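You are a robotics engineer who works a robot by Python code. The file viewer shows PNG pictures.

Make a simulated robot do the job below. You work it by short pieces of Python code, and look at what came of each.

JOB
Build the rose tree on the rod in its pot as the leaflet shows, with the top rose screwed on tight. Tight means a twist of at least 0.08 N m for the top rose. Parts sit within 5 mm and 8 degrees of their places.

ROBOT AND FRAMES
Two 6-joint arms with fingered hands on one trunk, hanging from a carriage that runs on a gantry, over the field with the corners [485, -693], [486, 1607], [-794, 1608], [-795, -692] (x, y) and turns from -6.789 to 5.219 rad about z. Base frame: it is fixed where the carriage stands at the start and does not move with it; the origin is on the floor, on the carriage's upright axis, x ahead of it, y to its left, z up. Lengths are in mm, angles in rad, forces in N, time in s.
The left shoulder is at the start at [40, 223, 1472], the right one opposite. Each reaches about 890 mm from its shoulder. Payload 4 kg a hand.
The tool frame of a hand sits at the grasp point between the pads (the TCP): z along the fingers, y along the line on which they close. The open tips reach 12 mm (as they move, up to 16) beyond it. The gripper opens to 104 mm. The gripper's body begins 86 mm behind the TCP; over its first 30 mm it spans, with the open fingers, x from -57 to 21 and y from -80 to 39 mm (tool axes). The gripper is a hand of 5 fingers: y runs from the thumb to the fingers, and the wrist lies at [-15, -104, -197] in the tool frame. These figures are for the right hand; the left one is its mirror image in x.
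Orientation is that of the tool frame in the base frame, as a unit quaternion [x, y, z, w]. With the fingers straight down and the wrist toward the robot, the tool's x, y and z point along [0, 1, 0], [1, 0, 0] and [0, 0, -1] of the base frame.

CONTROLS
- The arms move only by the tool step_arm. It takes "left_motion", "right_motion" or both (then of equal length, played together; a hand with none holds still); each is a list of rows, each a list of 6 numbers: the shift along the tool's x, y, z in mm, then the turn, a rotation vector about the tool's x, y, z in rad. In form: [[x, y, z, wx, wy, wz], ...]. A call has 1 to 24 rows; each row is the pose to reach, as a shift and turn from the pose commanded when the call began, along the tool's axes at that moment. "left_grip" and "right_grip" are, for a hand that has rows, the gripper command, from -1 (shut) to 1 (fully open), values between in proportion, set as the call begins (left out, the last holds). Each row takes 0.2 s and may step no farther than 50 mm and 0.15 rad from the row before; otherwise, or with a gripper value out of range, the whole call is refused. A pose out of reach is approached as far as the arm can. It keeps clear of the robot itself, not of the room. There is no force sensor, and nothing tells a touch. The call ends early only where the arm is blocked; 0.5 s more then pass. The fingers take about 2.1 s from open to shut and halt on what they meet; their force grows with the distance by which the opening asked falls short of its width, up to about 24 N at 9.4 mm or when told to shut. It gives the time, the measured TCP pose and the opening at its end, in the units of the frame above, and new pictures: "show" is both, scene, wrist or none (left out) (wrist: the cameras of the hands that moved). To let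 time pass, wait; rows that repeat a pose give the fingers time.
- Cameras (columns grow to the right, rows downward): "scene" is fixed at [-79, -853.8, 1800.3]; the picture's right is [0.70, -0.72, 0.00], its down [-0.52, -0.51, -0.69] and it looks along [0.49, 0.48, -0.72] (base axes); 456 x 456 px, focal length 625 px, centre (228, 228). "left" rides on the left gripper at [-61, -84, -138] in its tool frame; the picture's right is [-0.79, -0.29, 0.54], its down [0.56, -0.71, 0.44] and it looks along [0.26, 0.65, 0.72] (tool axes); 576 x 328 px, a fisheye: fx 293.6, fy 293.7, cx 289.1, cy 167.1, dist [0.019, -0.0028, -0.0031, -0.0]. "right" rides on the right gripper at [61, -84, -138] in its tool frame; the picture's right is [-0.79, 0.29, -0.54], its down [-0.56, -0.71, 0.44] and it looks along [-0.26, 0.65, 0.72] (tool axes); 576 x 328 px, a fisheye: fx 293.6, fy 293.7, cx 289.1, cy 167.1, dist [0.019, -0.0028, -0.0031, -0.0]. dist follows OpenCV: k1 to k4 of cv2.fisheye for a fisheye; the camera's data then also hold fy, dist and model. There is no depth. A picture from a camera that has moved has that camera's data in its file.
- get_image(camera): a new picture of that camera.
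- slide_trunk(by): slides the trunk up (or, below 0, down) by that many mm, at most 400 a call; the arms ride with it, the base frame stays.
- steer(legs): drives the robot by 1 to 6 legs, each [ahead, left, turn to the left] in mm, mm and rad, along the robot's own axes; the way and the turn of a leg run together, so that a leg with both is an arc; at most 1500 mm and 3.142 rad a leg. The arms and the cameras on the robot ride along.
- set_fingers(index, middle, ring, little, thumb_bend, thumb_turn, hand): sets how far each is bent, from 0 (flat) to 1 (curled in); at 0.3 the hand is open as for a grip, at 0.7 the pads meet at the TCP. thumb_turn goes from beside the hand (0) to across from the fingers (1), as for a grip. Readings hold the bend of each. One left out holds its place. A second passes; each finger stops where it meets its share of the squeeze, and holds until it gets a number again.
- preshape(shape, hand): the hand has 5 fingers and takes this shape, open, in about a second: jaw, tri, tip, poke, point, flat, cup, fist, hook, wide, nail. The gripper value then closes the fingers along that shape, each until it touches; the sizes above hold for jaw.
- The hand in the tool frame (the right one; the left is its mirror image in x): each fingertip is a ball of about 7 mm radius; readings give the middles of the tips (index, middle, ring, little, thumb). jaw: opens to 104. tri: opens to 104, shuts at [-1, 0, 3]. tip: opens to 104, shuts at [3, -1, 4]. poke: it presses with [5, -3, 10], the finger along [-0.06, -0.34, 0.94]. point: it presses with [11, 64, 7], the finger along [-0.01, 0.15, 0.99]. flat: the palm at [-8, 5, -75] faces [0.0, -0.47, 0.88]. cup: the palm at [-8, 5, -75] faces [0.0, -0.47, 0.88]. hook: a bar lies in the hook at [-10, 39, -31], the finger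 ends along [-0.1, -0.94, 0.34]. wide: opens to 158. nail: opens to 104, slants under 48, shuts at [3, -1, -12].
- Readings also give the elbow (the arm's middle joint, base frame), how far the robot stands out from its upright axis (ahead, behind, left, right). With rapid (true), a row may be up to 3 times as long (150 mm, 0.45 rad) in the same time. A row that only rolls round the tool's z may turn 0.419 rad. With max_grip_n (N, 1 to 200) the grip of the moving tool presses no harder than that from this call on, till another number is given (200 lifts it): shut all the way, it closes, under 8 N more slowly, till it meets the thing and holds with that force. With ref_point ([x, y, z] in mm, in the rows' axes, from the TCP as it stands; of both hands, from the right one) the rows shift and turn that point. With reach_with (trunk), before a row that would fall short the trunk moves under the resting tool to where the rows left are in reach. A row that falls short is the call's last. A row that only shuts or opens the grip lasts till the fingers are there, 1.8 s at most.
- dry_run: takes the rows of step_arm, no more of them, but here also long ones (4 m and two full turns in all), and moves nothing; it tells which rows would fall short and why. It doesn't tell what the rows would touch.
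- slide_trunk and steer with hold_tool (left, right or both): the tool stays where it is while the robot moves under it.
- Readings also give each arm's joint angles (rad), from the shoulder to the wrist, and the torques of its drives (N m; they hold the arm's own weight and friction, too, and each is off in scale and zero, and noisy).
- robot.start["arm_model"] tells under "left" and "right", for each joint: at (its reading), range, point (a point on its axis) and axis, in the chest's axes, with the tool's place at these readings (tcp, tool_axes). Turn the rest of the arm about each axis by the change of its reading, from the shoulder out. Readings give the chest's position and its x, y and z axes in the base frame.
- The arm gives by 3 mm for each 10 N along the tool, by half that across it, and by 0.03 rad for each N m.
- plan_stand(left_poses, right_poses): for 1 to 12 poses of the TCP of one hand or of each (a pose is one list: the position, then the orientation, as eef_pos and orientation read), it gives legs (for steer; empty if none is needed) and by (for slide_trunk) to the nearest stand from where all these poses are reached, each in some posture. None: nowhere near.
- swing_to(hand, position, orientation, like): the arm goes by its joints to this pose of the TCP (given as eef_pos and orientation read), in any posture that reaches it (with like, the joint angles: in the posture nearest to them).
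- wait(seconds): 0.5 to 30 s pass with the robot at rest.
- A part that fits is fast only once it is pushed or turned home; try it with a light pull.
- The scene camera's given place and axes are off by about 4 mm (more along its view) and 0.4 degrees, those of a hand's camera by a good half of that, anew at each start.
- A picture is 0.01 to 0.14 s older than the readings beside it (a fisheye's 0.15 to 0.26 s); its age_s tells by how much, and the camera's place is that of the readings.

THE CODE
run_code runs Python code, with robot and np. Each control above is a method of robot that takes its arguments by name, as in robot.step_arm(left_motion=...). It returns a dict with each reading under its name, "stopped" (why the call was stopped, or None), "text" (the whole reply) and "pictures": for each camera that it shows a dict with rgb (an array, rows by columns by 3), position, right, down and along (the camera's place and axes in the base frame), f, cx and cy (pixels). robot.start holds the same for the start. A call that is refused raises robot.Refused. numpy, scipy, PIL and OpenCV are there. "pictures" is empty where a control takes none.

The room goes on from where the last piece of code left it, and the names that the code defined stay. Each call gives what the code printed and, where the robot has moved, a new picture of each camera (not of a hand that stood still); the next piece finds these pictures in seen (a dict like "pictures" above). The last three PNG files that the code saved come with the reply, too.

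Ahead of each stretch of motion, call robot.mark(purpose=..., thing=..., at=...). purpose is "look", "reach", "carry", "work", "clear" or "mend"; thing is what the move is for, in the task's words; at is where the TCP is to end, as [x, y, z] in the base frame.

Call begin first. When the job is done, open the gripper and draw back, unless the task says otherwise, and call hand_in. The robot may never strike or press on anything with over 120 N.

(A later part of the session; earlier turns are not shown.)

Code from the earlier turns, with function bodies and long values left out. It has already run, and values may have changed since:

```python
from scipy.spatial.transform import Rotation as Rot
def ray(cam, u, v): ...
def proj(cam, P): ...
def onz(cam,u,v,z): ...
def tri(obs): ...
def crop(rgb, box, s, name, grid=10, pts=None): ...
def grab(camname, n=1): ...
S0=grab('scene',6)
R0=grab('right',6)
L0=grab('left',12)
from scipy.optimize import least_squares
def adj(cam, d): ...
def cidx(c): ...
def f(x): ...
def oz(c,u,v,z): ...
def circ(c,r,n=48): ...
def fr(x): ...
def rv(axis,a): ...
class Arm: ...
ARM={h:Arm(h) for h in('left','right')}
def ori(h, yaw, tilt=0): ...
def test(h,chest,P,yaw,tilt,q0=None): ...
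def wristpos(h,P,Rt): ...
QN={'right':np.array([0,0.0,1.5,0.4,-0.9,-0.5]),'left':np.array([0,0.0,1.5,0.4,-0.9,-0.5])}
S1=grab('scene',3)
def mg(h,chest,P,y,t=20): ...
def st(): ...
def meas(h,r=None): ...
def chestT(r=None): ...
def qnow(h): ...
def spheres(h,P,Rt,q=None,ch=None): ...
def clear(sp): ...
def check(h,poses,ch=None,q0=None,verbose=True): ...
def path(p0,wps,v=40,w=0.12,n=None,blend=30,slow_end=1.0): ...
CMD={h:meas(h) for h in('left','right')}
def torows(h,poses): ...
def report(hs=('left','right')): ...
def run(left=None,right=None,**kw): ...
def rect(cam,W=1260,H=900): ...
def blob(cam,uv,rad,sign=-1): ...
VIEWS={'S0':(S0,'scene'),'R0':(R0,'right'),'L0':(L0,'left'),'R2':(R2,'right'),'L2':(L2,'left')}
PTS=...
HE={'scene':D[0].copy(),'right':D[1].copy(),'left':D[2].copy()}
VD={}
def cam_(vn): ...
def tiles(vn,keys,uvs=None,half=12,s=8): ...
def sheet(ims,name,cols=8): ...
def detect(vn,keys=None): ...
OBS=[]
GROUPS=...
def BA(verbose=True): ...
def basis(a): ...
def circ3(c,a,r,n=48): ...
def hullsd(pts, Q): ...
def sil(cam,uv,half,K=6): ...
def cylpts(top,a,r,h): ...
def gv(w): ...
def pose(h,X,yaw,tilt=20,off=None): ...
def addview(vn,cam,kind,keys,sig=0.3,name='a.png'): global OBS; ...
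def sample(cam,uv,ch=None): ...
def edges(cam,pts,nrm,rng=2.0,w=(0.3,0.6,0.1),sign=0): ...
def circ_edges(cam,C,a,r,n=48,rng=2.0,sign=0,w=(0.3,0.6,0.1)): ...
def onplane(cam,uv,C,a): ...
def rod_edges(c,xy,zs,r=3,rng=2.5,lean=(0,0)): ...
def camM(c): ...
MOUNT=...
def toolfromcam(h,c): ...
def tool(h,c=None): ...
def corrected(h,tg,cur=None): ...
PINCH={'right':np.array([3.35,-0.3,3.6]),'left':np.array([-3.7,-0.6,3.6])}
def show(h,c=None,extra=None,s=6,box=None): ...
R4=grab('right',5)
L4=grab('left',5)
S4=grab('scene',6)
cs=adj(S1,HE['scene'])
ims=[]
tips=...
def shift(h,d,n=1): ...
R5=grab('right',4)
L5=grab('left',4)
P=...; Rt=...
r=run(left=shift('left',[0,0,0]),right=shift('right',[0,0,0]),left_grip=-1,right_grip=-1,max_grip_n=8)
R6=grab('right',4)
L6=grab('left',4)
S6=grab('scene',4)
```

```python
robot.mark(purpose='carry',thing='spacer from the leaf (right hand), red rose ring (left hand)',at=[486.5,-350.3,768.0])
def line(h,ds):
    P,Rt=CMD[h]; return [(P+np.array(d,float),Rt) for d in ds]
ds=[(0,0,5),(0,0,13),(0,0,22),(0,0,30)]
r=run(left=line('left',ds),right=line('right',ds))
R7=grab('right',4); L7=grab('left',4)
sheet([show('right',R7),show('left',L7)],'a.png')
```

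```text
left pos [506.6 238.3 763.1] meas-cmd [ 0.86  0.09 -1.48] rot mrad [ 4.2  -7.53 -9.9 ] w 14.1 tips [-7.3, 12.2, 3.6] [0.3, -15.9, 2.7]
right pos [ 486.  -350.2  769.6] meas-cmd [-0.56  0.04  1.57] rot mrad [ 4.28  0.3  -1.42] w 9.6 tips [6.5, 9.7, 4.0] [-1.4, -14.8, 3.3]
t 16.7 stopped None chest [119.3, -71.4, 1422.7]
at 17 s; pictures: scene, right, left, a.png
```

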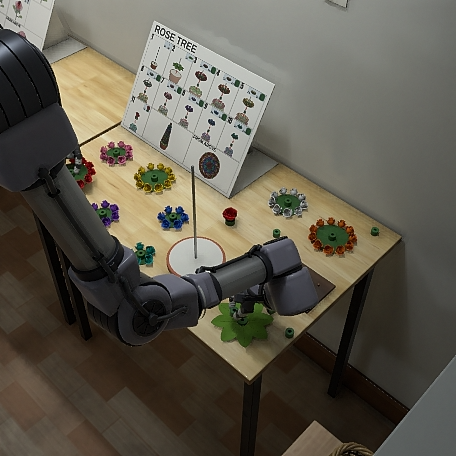

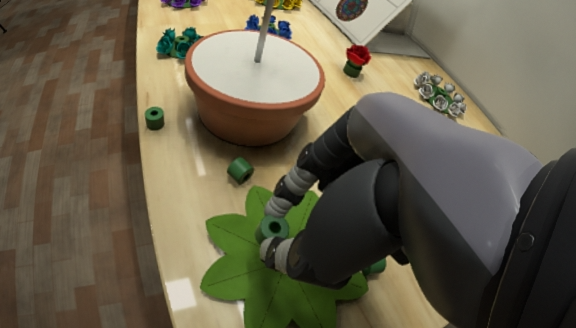

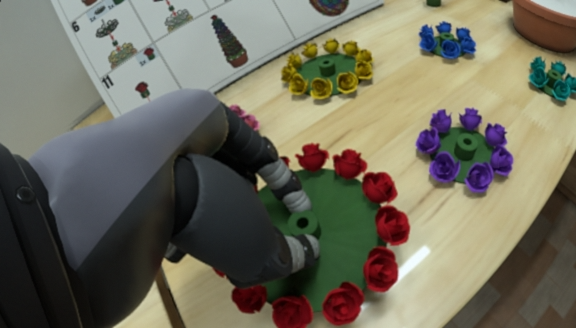

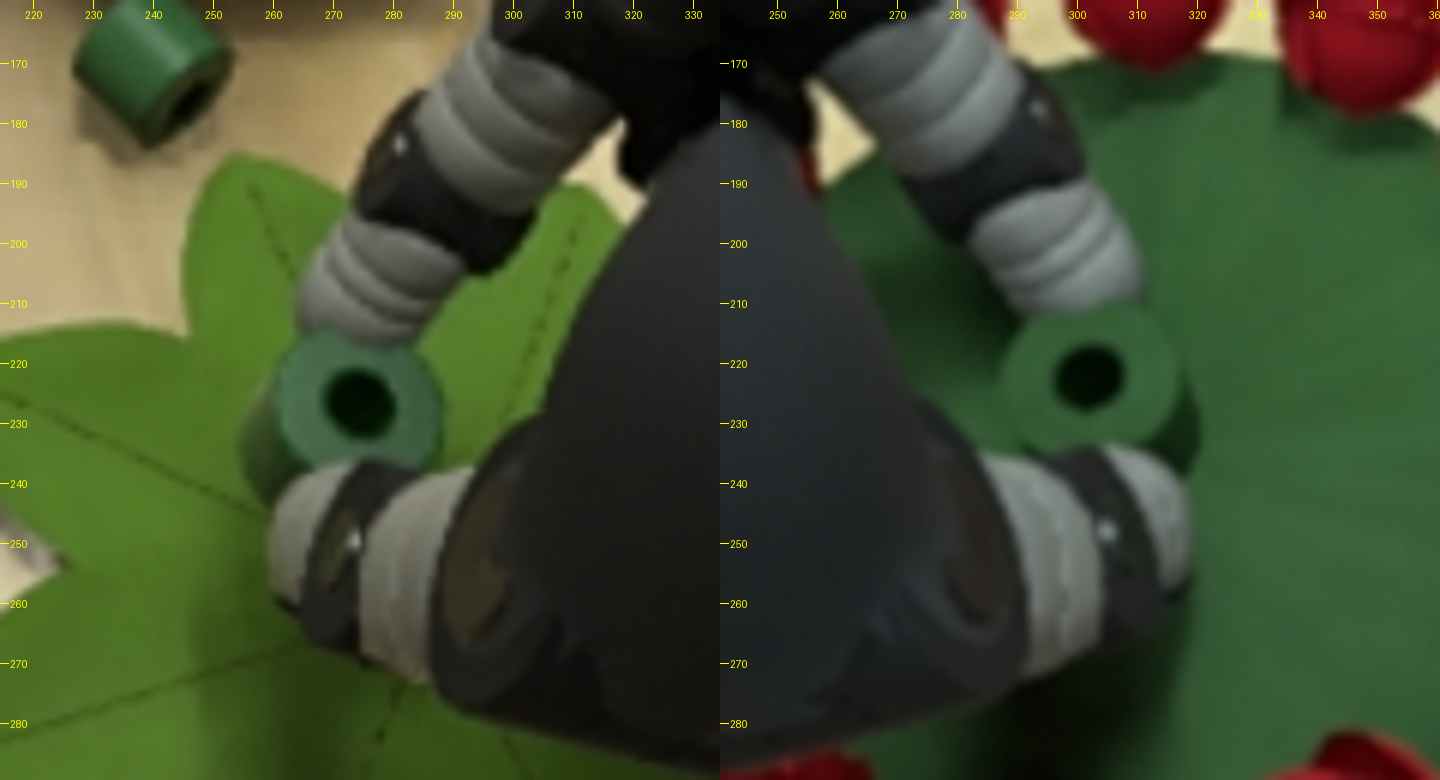

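```python
ROD=np.array([519.8,-201.2]); RODTOP=1035.; STACK=[(64,777)]
def camfor(h,P,Rt):
    c=dict(R0 if h=='right' else L0); M=Rt@MOUNT[h][1]; c['position']=P+Rt@MOUNT[h][0]; c['right'],c['down'],c['along']=M.T; return adj(c,HE[h])
def obs_search(h,ch,ringr=60,top=12,az_pref=None):
    res=[]; sg=1 if h=='left' else -1; a=ARM[h]; T=np.r_[ROD,RODTOP]
    for yaw in (-60,-45,-30,-15,0):
      for dx in (-60,-20,20,60,100):
        for dy in (130,160,190,220):
          for z in (940,980,1020,1060):
            X=np.array([ROD[0]+dx,ROD[1]+sg*dy,z]); P,Rt=pose(h,X,sg*yaw); c=camfor(h,P,Rt)
            uv=proj(c,np.array([T,T+[0,0,28]])); u=uv[:,0] if h=='left' else 578-uv[:,0]
            if uv[:,1].min()<12 or u.max()>560 or uv[0,1]>200 or (u[0]<330) or (u[0]<420 and uv[0,1]>135): continue
            q,e=a.ik(ch[1].T@(P-ch[0]),ch[1].T@Rt,QN[h],30); m=np.min(np.minimum(q-a.rng[:,0],a.rng[:,1]-q))
            if e>1 or m<0.06: continue
            d=c['position']-T; res.append((np.linalg.norm(d),np.degrees(np.arctan2(d[1],d[0])),np.degrees(np.arcsin(d[2]/np.linalg.norm(d))),sg*yaw,*X,m,*uv[0]))
    res=np.array(sorted(res)); return res
o=obs_search('left',chestT()); print(len(o)); print(o[:30].round(1))
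```

```text
19
[[ 257.    79.9   31.7  -45.   619.8  -41.2 1020.     0.1  495.8   71.9]
 [ 265.8   83.5   30.5  -30.   619.8  -11.2 1020.     0.1  547.4   87. ]
 [ 266.6   86.3   30.4  -60.   579.8  -41.2 1020.     0.1  399.6   48.5]
 [ 271.7   76.6   29.8  -60.   619.8  -41.2 1020.     0.1  444.7   49.1]
 [ 280.    90.4   28.8  -45.   579.8  -11.2 1020.     0.1  450.7   44.8]
 [ 280.1   79.9   38.6  -45.   619.8  -41.2 1060.     0.1  485.9  109.1]
 [ 282.6   81.1   28.5  -45.   619.8  -11.2 1020.     0.2  494.1   53.2]
 [ 288.1   83.5   37.4  -30.   619.8  -11.2 1060.     0.1  532.7  122.9]
 [ 291.    93.1   27.6  -30.   579.8   18.8 1020.     0.2  509.2   52.8]
 [ 291.9   84.2   27.5  -30.   619.8   18.8 1020.     0.2  549.8   69.4]
 [ 293.7   76.6   36.6  -60.   619.8  -41.2 1060.     0.1  440.7   85.4]
 [ 301.3   90.4   35.5  -45.   579.8  -11.2 1060.     0.1  446.4   80.6]
 [ 303.7   81.1   35.2  -45.   619.8  -11.2 1060.     0.2  486.    88.9]
 [ 311.6   93.1   34.1  -30.   579.8   18.8 1060.     0.1  500.2   88. ]
 [ 312.4   84.2   34.1  -30.   619.8   18.8 1060.     0.2  537.   104. ]
 [ 315.9  101.8   33.6  -30.   539.8   18.8 1060.     0.1  463.4   73.8]
 [ 317.6   78.1   33.4  -60.   619.8  -11.2 1060.     0.1  436.1   67.6]
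 [ 326.2   90.4   32.4  -45.   579.8   18.8 1060.     0.1  448.7   64.3]
 [ 328.5   82.1   32.2  -45.   619.8   18.8 1060.     0.2  485.6   71.6]]
at 17 s; pictures: none, as the robot has not moved
```

```python
LOBS=pose('left',[592,-12,1022],-45)
wr=[pose('right',[462,-305,772],35),pose('right',[442,-266,752],22),pose('right',[442,-266,731.3],20)]
wl=[pose('left',[520,200,880],-20),pose('left',[565,80,1000],-38),LOBS]
pl=path(CMD['left'],wl,v=38); pr=path(CMD['right'],wr,n=len(pl),v=12,blend=12)
check('right',pr); check('left',pl)
robot.mark(purpose='carry',thing='spacer from the leaf, set aside (right hand); red rose ring to beside the rod (left hand)',at=[float(x) for x in pr[-1][0]])
r=run(left=pl,right=pr)
R8=grab('right',4); L8=grab('left',6)
P,Rt=tool('right',R8); print(P+Rt@PINCH['right'])
sheet([show('right',R8),show('left',L8)],'a.png')
c=adj(L8,HE['left']); uv=proj(c,np.r_[ROD,RODTOP]); print(uv)
crop(L8['rgb'],(uv[0]-25,uv[1]-20,uv[0]+25,uv[1]+30),20,'b.png',5,uv-.5)
```

```text
right n 12 ikerr 0.0 margin 0.50 dq 0.08 {'rod': 62, 'stack': 1, 'table': 29, 'leaflet': 320, 'wall': 381} q [-0.24  0.1   1.47  0.8  -0.81 -0.63]
left n 12 ikerr 0.0 margin 0.14 dq 0.14 {'rod': 184, 'stack': 295, 'table': 78, 'leaflet': 218, 'wall': 272} q [ 0.28 -0.26  1.82  0.41 -1.78 -0.48]
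left pos [ 588.1   16.3 1018.5] meas-cmd [-7.65 25.4  -5.62] rot mrad [ 2.27 -6.68 28.95] w 14.5 tips [-7.3, 12.2, 3.6] [-1.1, -14.8, 3.7]
right pos [ 443.5 -268.8  736.7] meas-cmd [-0.28  1.21  3.16] rot mrad [4.8  0.31 6.03] w 9.2 tips [6.5, 9.7, 4.0] [-0.5, -14.6, 3.2]
t 19.4 stopped None chest [119.2, -71.3, 1422.8]
[ 441.7  -264.89  736.07]
[463.64  28.22]
at 19 s; pictures: scene, right, left, a.png, b.png
```

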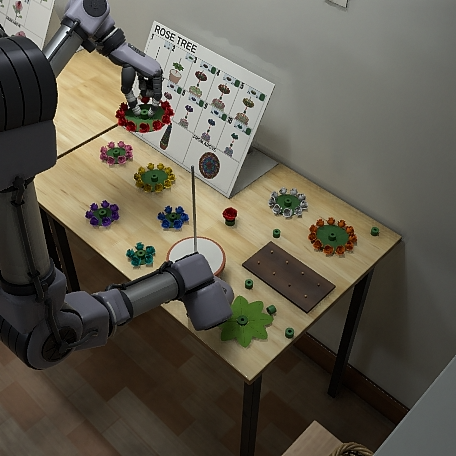

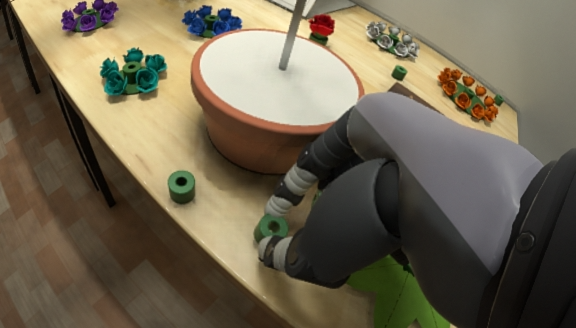

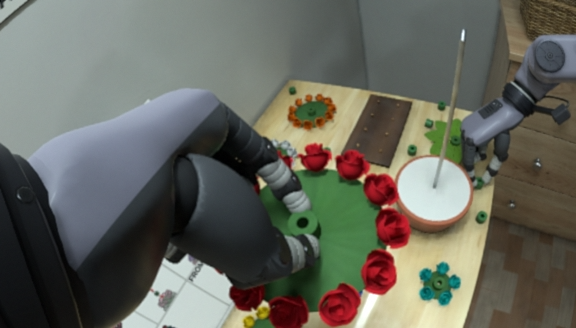

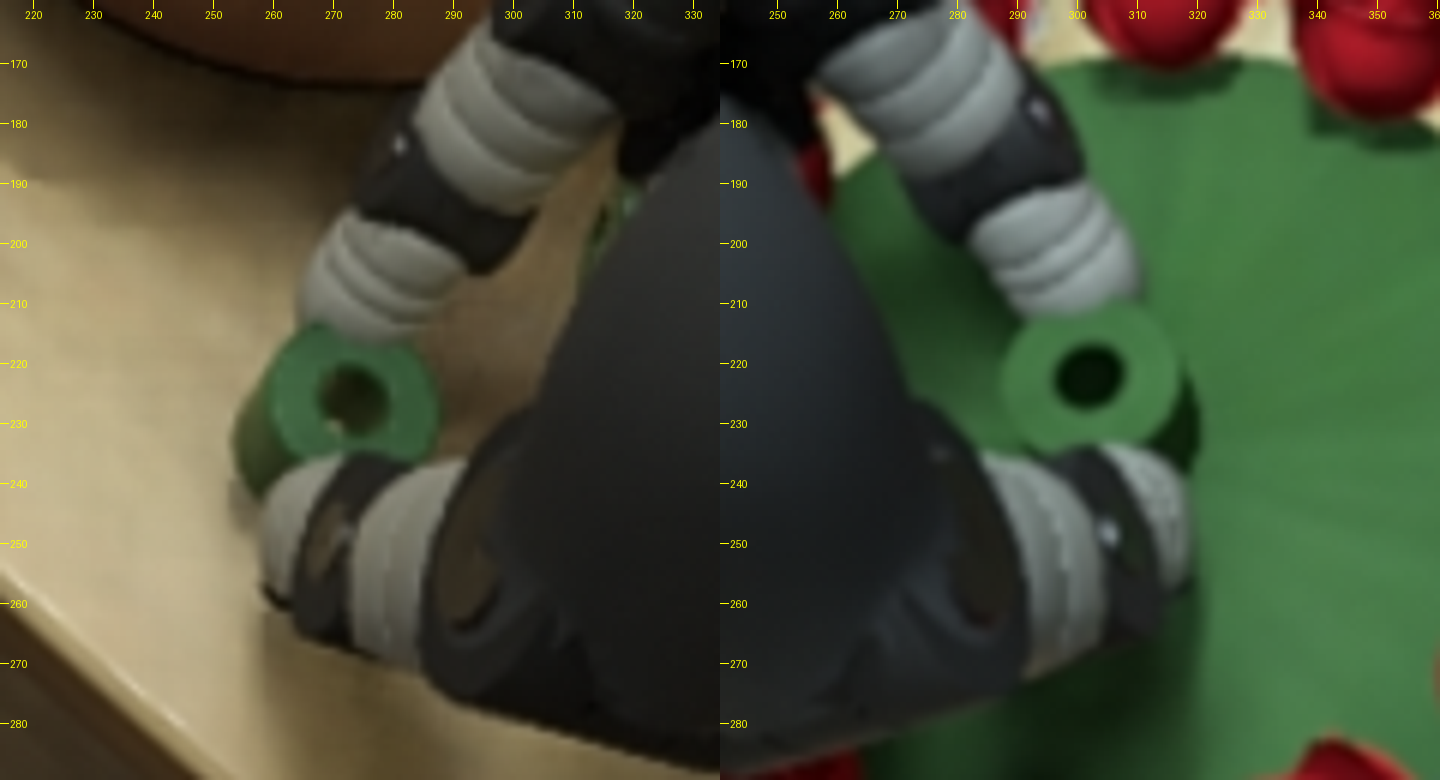

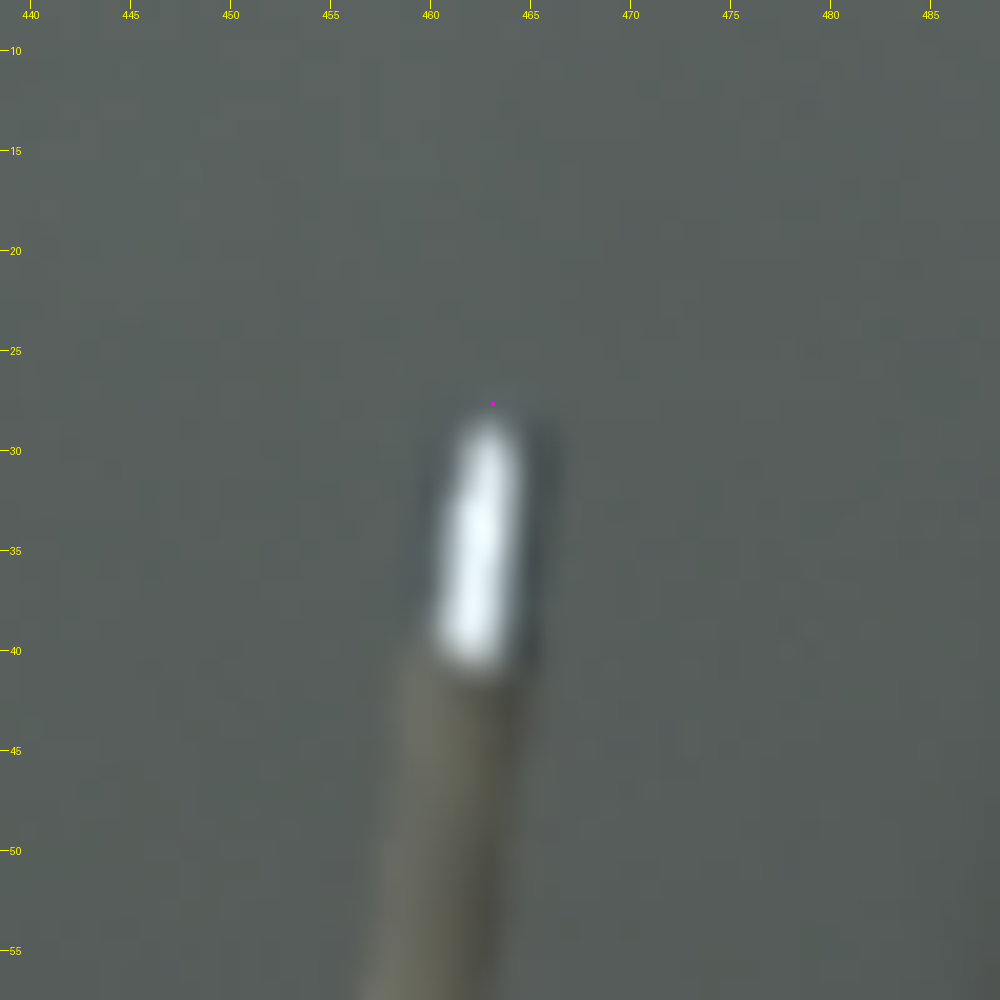

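```python
print(st()['text'])
print([ (p[0]).round(1) for p in pr[-3:]],[ (p[0]).round(1) for p in pl[-3:]])
print(tool('left',L8)[0],tool('right',R8)[0])
crop(L8['rgb'],(440,90,560,240),8,'a.png',10)
```

```text
time: 19.4
left_eef_pos: [588.1, 16.3, 1018.5]
left_orientation: [0.905, 0.39, -0.156, 0.069]
left_gripper_width: 14.5
left_shape: tip
left_bend: [0.67, 0.98, 1.0, 1.0, 0.64, 1.0]
left_fingertips: [[-7.3, 12.2, 3.6], [10.2, -2.9, -54.7], [27.7, -6.0, -62.5], [41.7, -9.2, -68.4], [-1.1, -14.8, 3.7]]
left_joint angles: [0.237, -0.195, 0.0, 1.871, 0.471, -1.766, -0.447]
left_joint torques: [14.5, -3.55, 0.85, 5.99, 0.26, 0.61, 0.28]
left_elbow: [267.4, 85.1, 1101.9]
left hand out of reach, approached as far as the arm can: row 11 (row 11: the arm would meet the robot's body; short by 14.0 mm and 0.017 rad)
right_eef_pos: [443.5, -268.8, 736.7]
right_orientation: [0.562, 0.808, 0.101, -0.144]
right_gripper_width: 9.2
right_shape: tip
right_bend: [0.67, 1.0, 1.0, 1.0, 0.65, 1.0]
right_fingertips: [[6.5, 9.7, 4.0], [-10.1, -2.1, -59.6], [-27.4, -4.8, -65.0], [-43.4, -7.8, -70.3], [-0.5, -14.6, 3.2]]
right_joint angles: [-0.246, 0.103, 0.0, 1.492, 0.808, -0.822, -0.625]
right_joint torques: [3.71, 2.27, 0.02, 6.54, -0.26, 0.42, -0.09]
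right_elbow: [104.4, -329.4, 1082.0]
left joints allow a turn about the tool's z of: [0.873, 0.0]
right joints allow a turn about the tool's z of: [1.047, -1.92]
trunk travel left (down, up): [-595.0, 205.0]
robot x, y, heading: [116.2, -71.8, -0.008]
stands out: [545.0, 94.0, 288.0, 369.0]
chest position: [119.2, -71.3, 1422.8]
chest axes: [[1.0, -0.001, -0.0001], [0.001, 1.0, 0.0001], [0.0001, -0.0001, 1.0]]
[array([ 443.9, -270. ,  745.1]), array([ 443.8, -270. ,  737.4]), array([ 443.8, -270. ,  733.5])] [array([ 584.8,   28. , 1015.3]), array([ 592.1,    3.3, 1021.2]), array([ 595.8,   -9.1, 1024.1])]
[ 587.88   16.83 1015.5 ] [ 443.5 -268.9  738.3]
at 19 s; pictures: a.png
```

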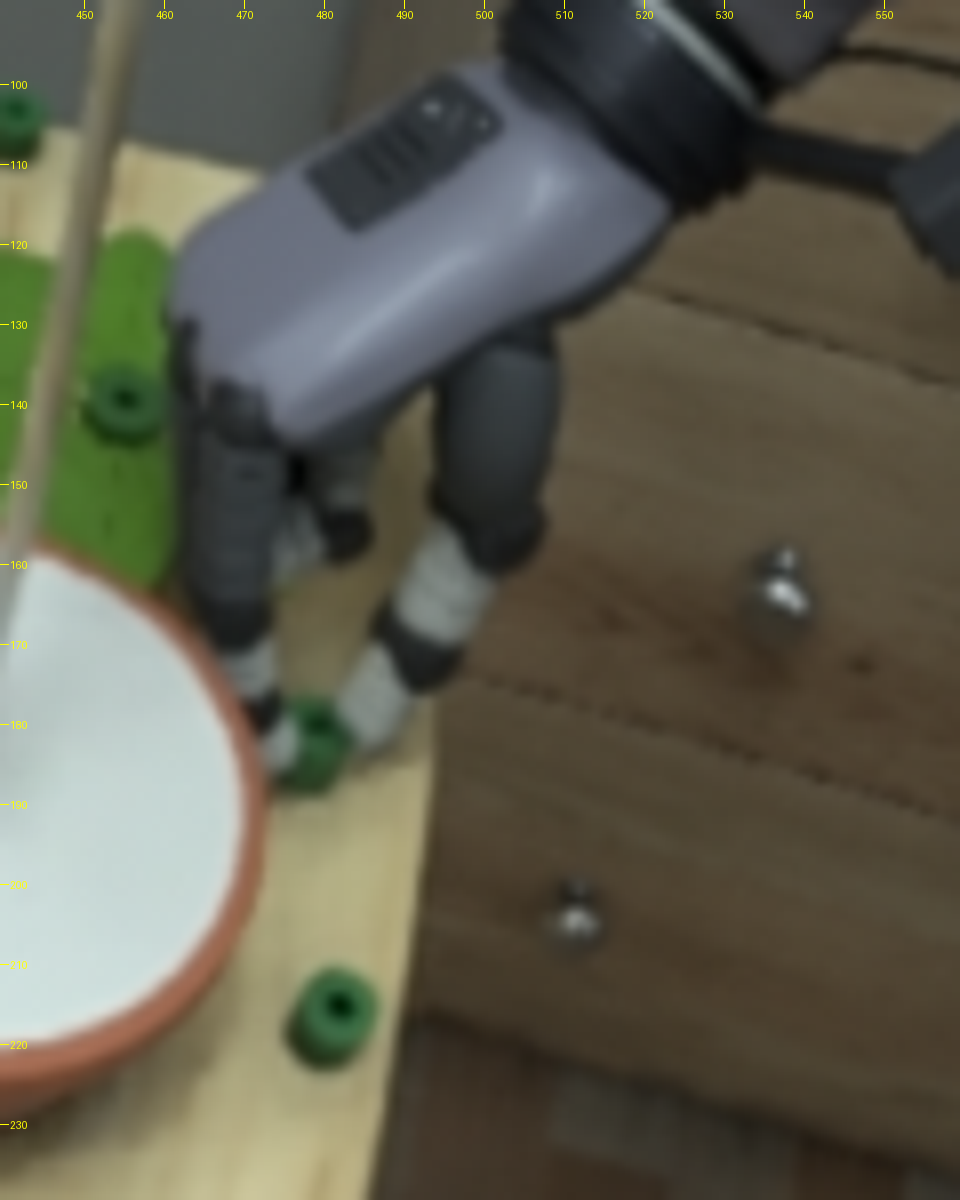

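```python
CMD['right']=pr[-2]; CMD['left']=meas('left')
d=robot.dry_run(right_motion=torows('right',line('right',[(0,0,-4.3)]))); print(d)
robot.mark(purpose='carry',thing='spacer from the leaf, set aside',at=[443.8,-270,733])
r=run(right=line('right',[(0,0,-4.3)]))
robot.mark(purpose='clear',thing='spacer from the leaf',at=[443.8,-270,733])
r=run(right=line('right',[(0,0,0)]),right_grip=gv(27))
R9=grab('right',3); show('right',R9).save('a.png')
cl=adj(L8,HE['left']); print('leaf hub',oz(cl,455,139.3,724))
cs=adj(grab('scene',4),HE['scene']); b=blob(cs,proj(cs,[500,-358,724]),2); print(b,onz(cs,*b,724))
```

```text
{'stopped': None, 'text': 'every row is in reach\nright fingertips at the last pose, as now bent (base frame): [[450.0, -259.0, 732.0], [452.0, -298.0, 786.0], [456.0, -315.0, 785.0], [458.0, -333.0, 785.0], [429.0, -274.0, 731.0]]', 'every row is in reach': '', 'right fingertips at the last pose, as now bent (base frame)': [[450.0, -259.0, 732.0], [452.0, -298.0, 786.0], [456.0, -315.0, 785.0], [458.0, -333.0, 785.0], [429.0, -274.0, 731.0]], 'pictures': {}}
right pos [ 444.  -269.5  734.4] meas-cmd [0.19 0.5  1.3 ] rot mrad [ 5.29 -2.41 -0.96] w 10.1 tips [6.5, 9.7, 4.0] [-0.5, -14.6, 3.2]
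t 19.9 stopped None chest [119.2, -71.4, 1422.8]
right pos [ 444.  -269.7  734.2] meas-cmd [0.19 0.3  1.1 ] rot mrad [ 1.77  0.03 -2.01] w 26.3 tips [7.0, 20.0, 4.6] [0.4, -22.0, 2.5]
t 21.6 stopped None chest [119.3, -71.4, 1422.7]
leaf hub [ 500.46 -357.82  724.  ]
[242.5  319.69] [ 500.7  -358.83  724.  ]
at 22 s; pictures: scene, right, a.png
```

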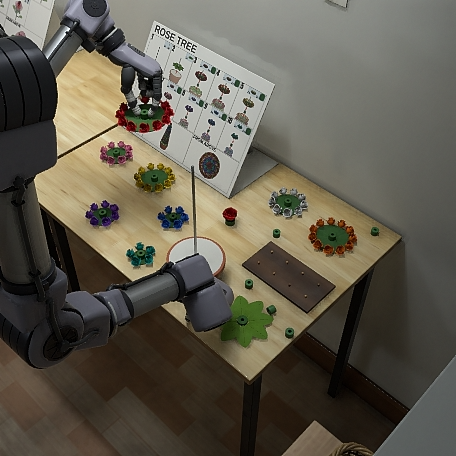

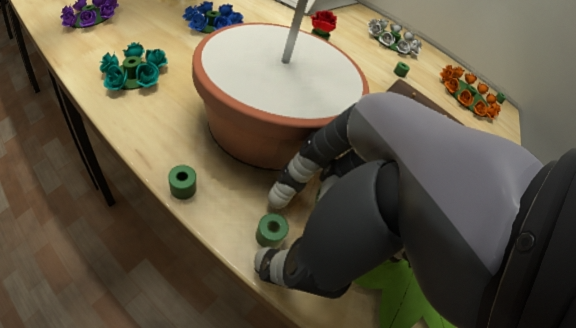

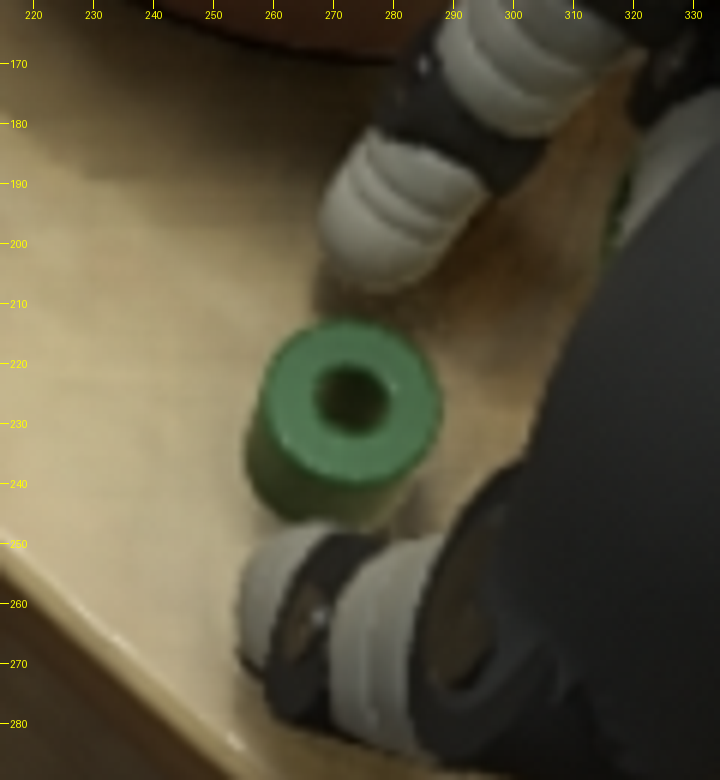

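```python
_run=run
def run(left=None,right=None,dry=True,**kw):
    if dry:
        args={h+'_motion':torows(h,ps) for h,ps in (('left',left),('right',right)) if ps is not None}
        d=robot.dry_run(**args)
        if 'every row is in reach' not in d['text']: raise RuntimeError('dry run: '+d['text'])
    r=_run(left=left,right=right,**kw)
    if 'out of reach' in r['text'] or 'short' in r['text']: print('!!!',[l for l in r['text'].split('\n') if 'short' in l or 'reach' in l])
    return r
def safe(h,ps,mins={}):
    e,m,w,q=check(h,ps); lim=dict(rod=12,stack=3,table=5,leaflet=15,wall=15); lim.update(mins)
    assert e<1 and all(w[k]>=lim[k] for k in lim),w
NAIL={'right':np.array([3.35,-0.5,15.5]),'left':np.array([-3.7,-0.6,15.5])}
P,Rt=CMD['right']
wr=[(P+[-2,-3,28],Rt),pose('right',[470,-330,756],20,17,NAIL['right']),pose('right',[500.6,-358.4,742],20,17,NAIL['right'])]
pr=path(CMD['right'],wr,v=26,blend=12); safe('right',pr,dict(stack=0))
robot.mark(purpose='reach',thing='leaf',at=[float(x) for x in pr[-1][0]])
r=run(right=pr,right_grip=gv(26))
R10=grab('right',4); L10=grab('left',4)
P,Rt=tool('right',R10); print('nail at',P+Rt@NAIL['right'])
show('right',R10,np.r_[circ3([500.6,-358.4,724],[0,0,1],10,24)],8).save('a.png')
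```

```text
right n 7 ikerr 0.0 margin 0.51 dq 0.07 {'rod': 64, 'stack': 3, 'table': 41, 'leaflet': 323, 'wall': 383} q [-0.1   0.29  1.37  0.95 -0.85 -0.64]
right pos [ 503.6 -365.4  756.1] meas-cmd [-0.12  0.1   0.26] rot mrad [3.12 0.1  0.13] w 28.5 tips [7.3, 18.6, 4.1] [0.5, -21.1, 3.7]
t 23.5 stopped None chest [119.2, -71.4, 1422.8]
nail at [ 499.93 -356.87  742.63]
at 23 s; pictures: scene, right, a.png
```

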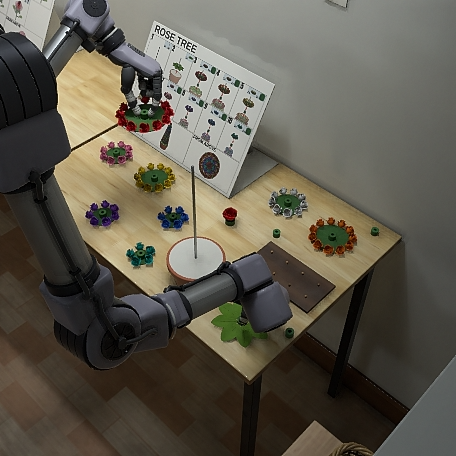

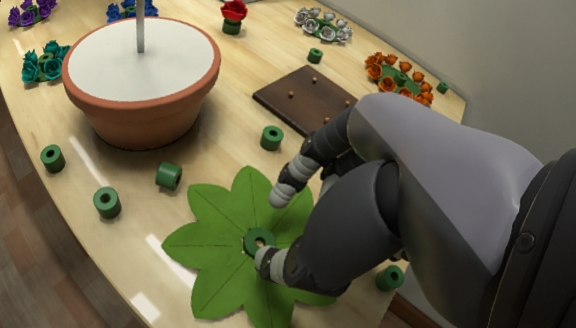

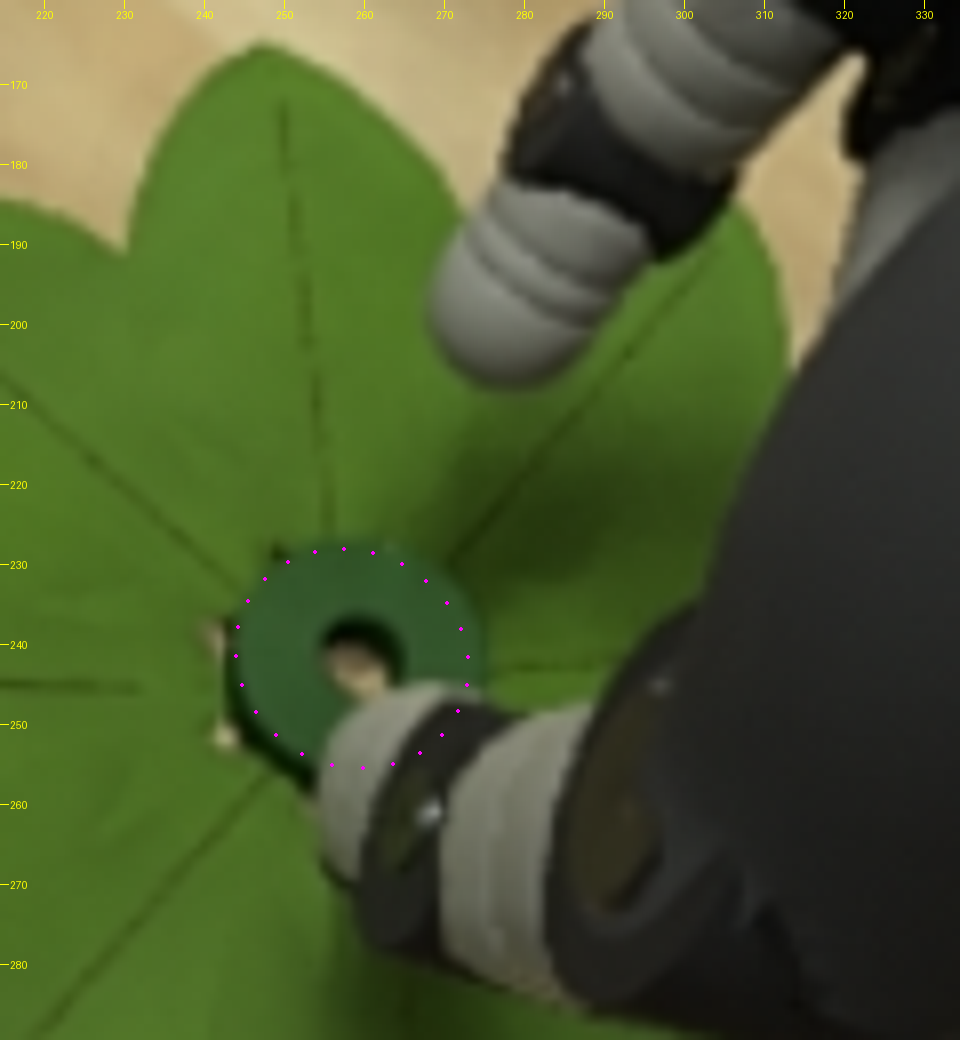

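```python
S10=grab('scene',6); VIEWS['S10']=(S10,'scene')
PTS['sp_set']=np.array([442,-266,730.5]); PTS['leafhub']=np.array([501,-358.8,723.]); GROUPS[0].append('sp_set')
VIEWS['R10']=(R10,'right'); VIEWS['L10']=(L10,'left')
c=cam_('R10'); PTS['sp_set']=onz(c,*blob(c,(105.5,198),5),730.5); print(PTS['sp_set'])
ims=addview('R10',R10,'right',['sp_near','sp_set','sp8','sp_mid','sp_edge','orange','pin1','pin5','pin6'])
ims+=addview('L10',L10,'left',['sp_near','sp_set','sp8','sp_edge','sp_far','teal','orange','leafhub','pin6','pin8'])
ims+=addview('S10',S10,'scene',['sp_near','sp_edge','teal'])
sheet(ims,'a.png')
cl=cam_('L10'); crop(L10['rgb'],(415,100,500,215),10,'b.png',10)
```

```text
[ 442.28 -267.16  730.5 ]
at 23 s; pictures: a.png, b.png
```

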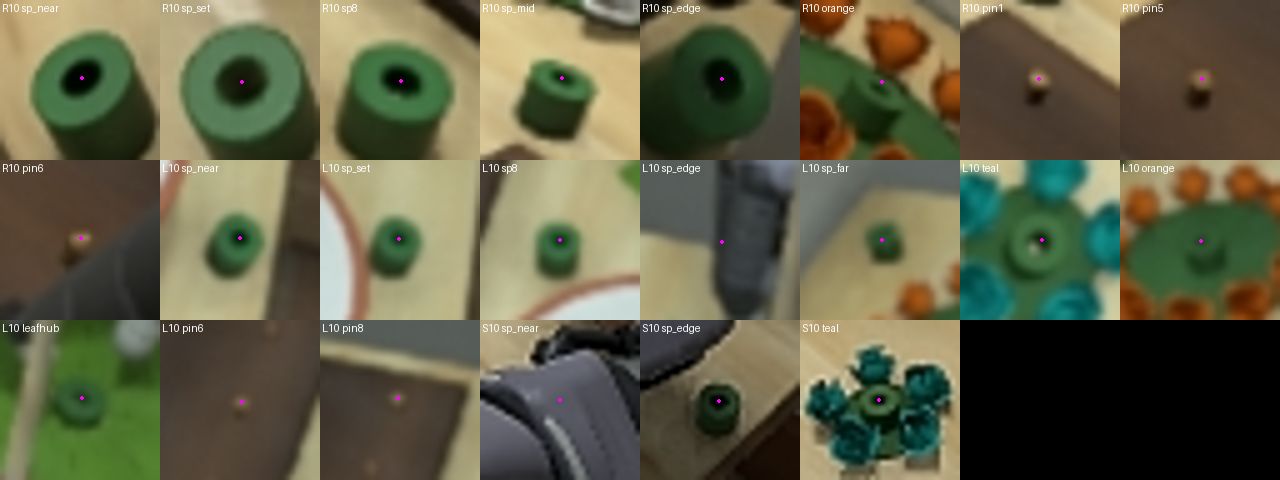

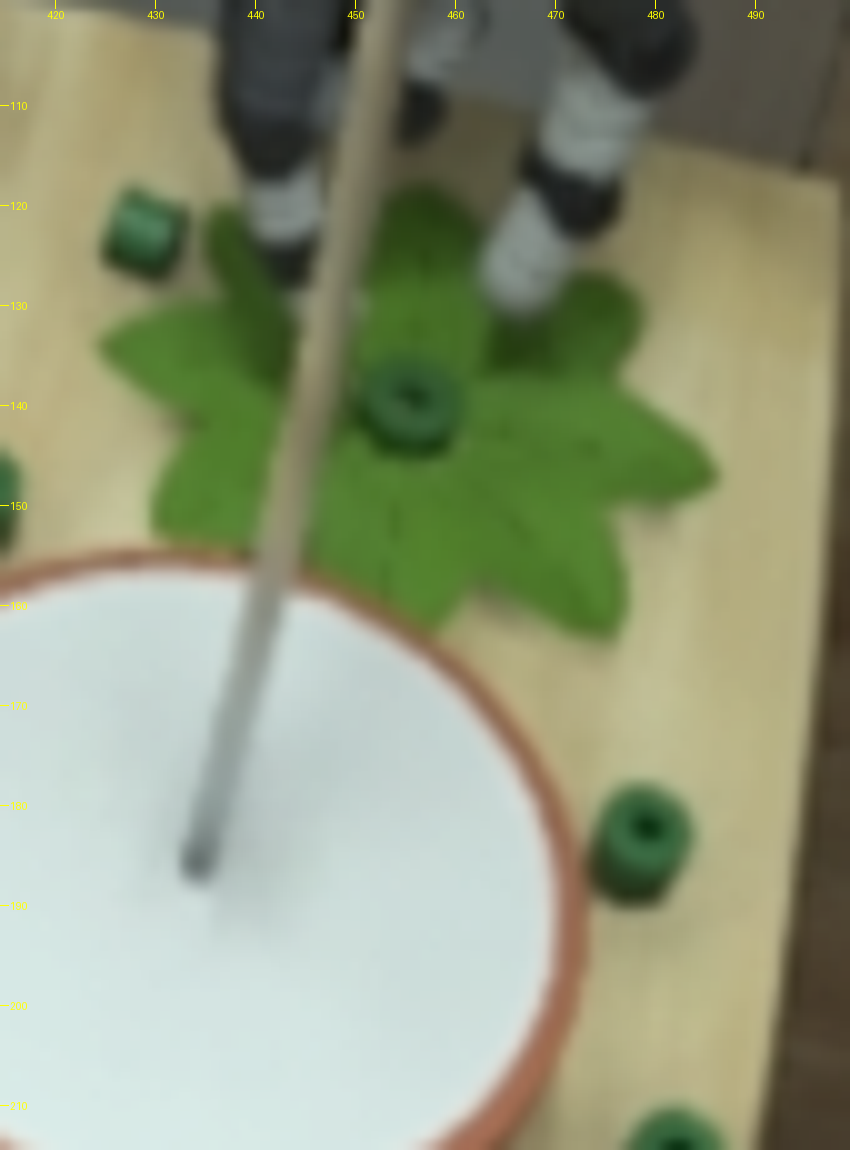

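```python
def drop(vn,ks):
    global OBS
    OBS=[o for o in OBS if not(o[0]==vn and o[1] in ks)]
drop('R10',['orange','pin6']); drop('L10',['sp_edge','teal']); drop('S10',['sp_near'])
OBS.append(('R10','leafhub',np.array([260.3,241.8]),0.4))
import inspect
VSIG=[0.9,0.002]
def BA(verbose=True):
    keys=sorted({k for _,k,_,_ in OBS}); vs=[v for v in VIEWS if VIEWS[v][1]!='scene' and any(o[0]==v for o in OBS)]
    hk=['scene','right','left']; n0=18+6*len(vs)
    x0=np.r_[np.concatenate([HE[k] for k in hk]),np.concatenate([VD.get(v,np.zeros(6)) for v in vs]),np.concatenate([PTS[k] for k in keys])]
    byv={}
    for vn,k,uv,s in OBS: byv.setdefault(vn,[]).append((keys.index(k),uv,s))
    byv={v:(np.array([o[0] for o in l]),np.array([o[1] for o in l]),np.array([o[2] for o in l])) for v,l in byv.items()}
    Xp=np.array([PTS[k] for k in keys])
    def f(x,det=False):
        H=x[:18].reshape(3,6); V=x[18:n0].reshape(-1,6); X=x[n0:].reshape(-1,3); r=[]; dd={}
        for vn,(idx,uv,s) in byv.items():
            c,k=VIEWS[vn]; c=adj(c,H[hk.index(k)])
            if vn in vs: c=adj(c,V[vs.index(vn)])
            e=np.atleast_2d(proj(c,X[idx]))-uv; dd[vn]=(idx,e); r.append((e/s[:,None]/0.6).ravel())
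        if det: return dd
        r+=[H[0,:3]/[3,3,6],H[0,3:]/0.008,H[1:,:3].ravel()/2,H[1:,3:].ravel()/0.0035,V[:,:3].ravel()/VSIG[0],V[:,3:].ravel()/VSIG[1],(X-Xp).ravel()/100]
        for g in GROUPS:
            z=X[[keys.index(k) for k in g if k in keys],2]; r.append((z-z.mean())/0.1)
        return np.concatenate(r)
    s=least_squares(f,x0,x_scale='jac',loss='soft_l1',f_scale=2,max_nfev=15)
    x=s.x
    for i,k in enumerate(hk): HE[k]=x[6*i:6*i+6]
    for i,v in enumerate(vs): VD[v]=x[18+6*i:24+6*i]
    for i,k in enumerate(keys): PTS[k]=x[n0+3*i:n0+3*i+3]
    if verbose:
        for k in hk: print(k,HE[k][:3],1000*HE[k][3:])
        for vn,(idx,e) in f(x,True).items(): print(vn,'rms %.2f'%np.sqrt((e**2).mean()),VD.get(vn,np.zeros(6))*[1,1,1,1e3,1e3,1e3],[(keys[i],ee.round(1)) for i,ee in zip(idx,e) if np.abs(ee).max()>0.7])
        print({k:PTS[k].round(1).tolist() for k in keys if not k.startswith('pin')})
drop('L2',['sp_far']); BA()
cr,cl=cam_('R10'),cam_('L10')
print('tip',tri([(cr,247.5+.5,164.6+.5),(cl,429.3+.5,153+.5)]))
print('rodbase',tri([(cr,141,50.5),(cl,434.6,186.4)]))
crop(R10['rgb'],(120,20,260,330),3.6,'a.png',10)
```

```text
scene [1.84 1.17 0.67] [ 1.45 13.28 -6.47]
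right [ 2.13  0.64 -0.16] [-0.66 -0.37  1.56]
left [0.06 1.15 1.27] [ 0.66 -0.86  0.37]
S0 rms 0.15 [0. 0. 0. 0. 0. 0.] [('pink', array([ 0. , -0.7]))]
R0 rms 0.10 [-0.11  0.06  0.01 -0.19 -0.57 -0.14] []
L0 rms 0.07 [-0.63  0.05  0.03 -0.46 -1.19  0.27] []
R2 rms 0.07 [ 0.43  0.56  0.04 -0.54  0.09 -0.17] []
L2 rms 0.09 [ 0.7  -0.11  0.85 -0.04  1.57 -1.17] []
R3 rms 0.05 [ 0.32 -0.54  0.14  0.45  0.35 -0.89] []
L3 rms 0.03 [-0.09  0.29 -0.12 -0.34  0.2   0.31] []
R10 rms 0.04 [-0.24  0.06 -0.22  0.07  0.01  1.86] []
L10 rms 0.26 [ 0.04  0.   -0.44  1.09 -0.82  0.68] [('sp_far', array([-0.2, -1. ]))]
S10 rms 0.05 [0. 0. 0. 0. 0. 0.] []
{'blue': [599.0, -37.8, 733.2], 'leafhub': [500.4, -358.3, 725.2], 'orange': [821.0, -346.8, 733.2], 'purple': [488.0, 91.4, 733.2], 'red': [504.6, 235.0, 733.2], 'sp8': [579.3, -303.8, 730.9], 'sp_edge': [544.4, -449.7, 730.9], 'sp_far': [906.3, -407.7, 730.9], 'sp_leaf': [484.1, -348.7, 735.8], 'sp_mid': [737.2, -246.8, 730.9], 'sp_near': [426.7, -203.5, 730.9], 'sp_set': [442.0, -266.4, 730.9], 'sp_tip': [496.8, -286.8, 733.8], 'teal': [468.0, -73.5, 733.2], 'white': [834.6, -198.8, 733.2], 'yellow': [662.6, 101.8, 733.2]}
tip (array([ 545.21, -308.88,  721.3 ]), [array([ 0.8, -0.4]), array([0.2, 0.3])])
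rodbase (array([ 520.63, -200.07,  777.76]), [array([-0.1,  0. ]), array([-0., -0.])])
at 23 s; pictures: a.png
```

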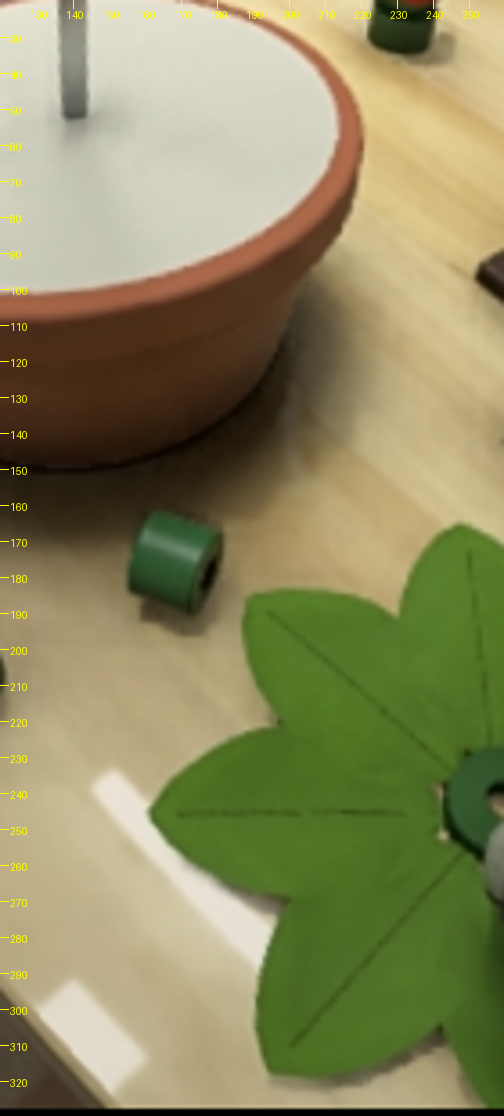

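```python
def tool_true(h,c):
    # c: corrected camera
    Mh=MOUNT[h][1]@Rot.from_rotvec(HE[h][3:]).as_matrix(); th=MOUNT[h][0]+MOUNT[h][1]@HE[h][:3]
    Rt=camM(c)@Mh.T; return np.array(c['position'])-Rt@th,Rt
P,Rt=tool_true('right',cam_('R10')); n=P+Rt@NAIL['right']; print(n)
d=np.array([500.4,-358.3,720.8])-n; print(d)
robot.mark(purpose='reach',thing='leaf',at=[float(x) for x in CMD['right'][0]+d])
r=run(right=line('right',[[d[0],d[1],d[2]*0.45],[d[0],d[1],d[2]*0.82],d]))
R11=grab('right',3); L11=grab('left',3)
P,Rt=tool('right',R11); print('nail',P+Rt@NAIL['right'],r['right_joint torques'])
sheet([show('right',R11),crop(L11['rgb'],(425,105,490,170),11,None,10)],'a.png')
```

```text
[ 499.61 -356.68  742.7 ]
[  0.79  -1.62 -21.9 ]
right pos [ 504.4 -368.2  736.3] meas-cmd [-0.11 -1.09  2.35] rot mrad [ 0.29  0.03 -2.55] w 29.0 tips [7.3, 18.6, 4.1] [1.2, -21.3, 3.0]
t 24.3 stopped None chest [119.3, -71.8, 1423.0]
nail [ 501.59 -361.07  723.7 ] [5.95, 5.27, 0.0, 4.13, -0.55, 0.43, -0.21]
at 24 s; pictures: scene, right, a.png
```

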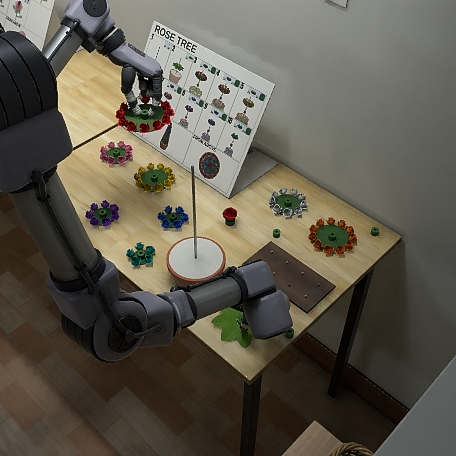

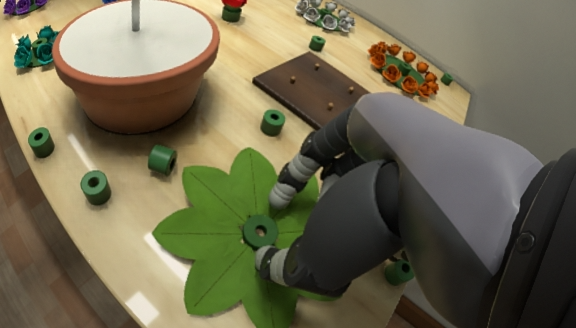

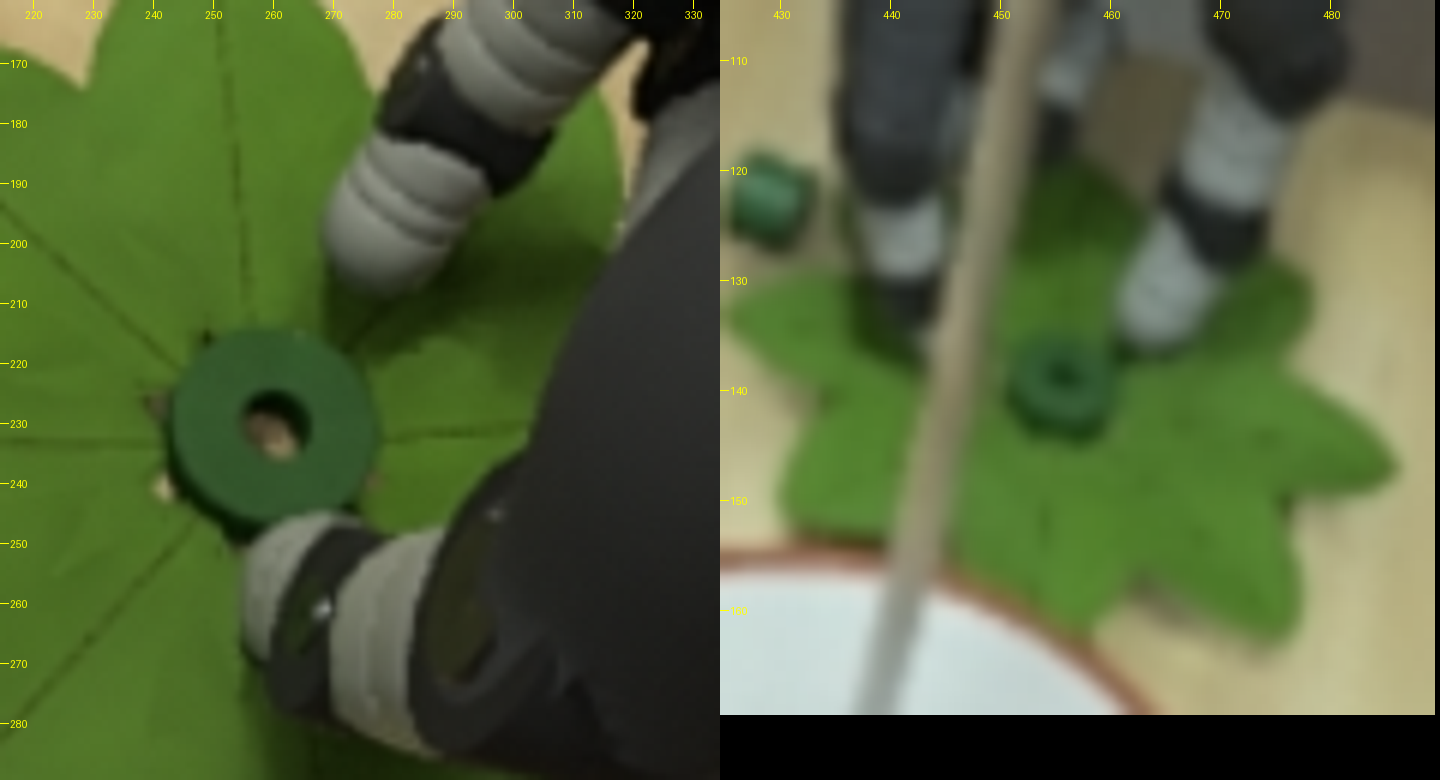

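```python
robot.mark(purpose='reach',thing='leaf',at=[float(x) for x in CMD['right'][0]+[-0.5,1.2,1.8]])
r=run(right=line('right',[(0,0,4.5),(-0.5,1.2,4.5),(-0.5,1.2,1.8)]))
R11=grab('right',3); L11=grab('left',3)
P,Rt=tool('right',R11); n=P+Rt@NAIL['right']; print('nail',n,r['right_joint torques'])
sheet([show('right',R11,np.r_[circ3(n+[0,0,2.5],[0,0,1],10,24),[n+[0,0,2.5]]]),crop(L11['rgb'],(425,105,490,170),11,None,10)],'a.png')
```

```text
right pos [ 505.2 -365.7  736.3] meas-cmd [1.19 0.21 0.55] rot mrad [ 1.98 -1.52 -0.04] w 27.7 tips [7.3, 18.6, 4.1] [-0.2, -20.0, 2.7]
t 25.5 stopped None chest [119.4, -71.5, 1422.7]
nail [ 501.42 -357.21  722.63] [6.08, 5.92, -0.05, 5.65, -0.22, 0.17, -0.09]
at 26 s; pictures: scene, a.png
```

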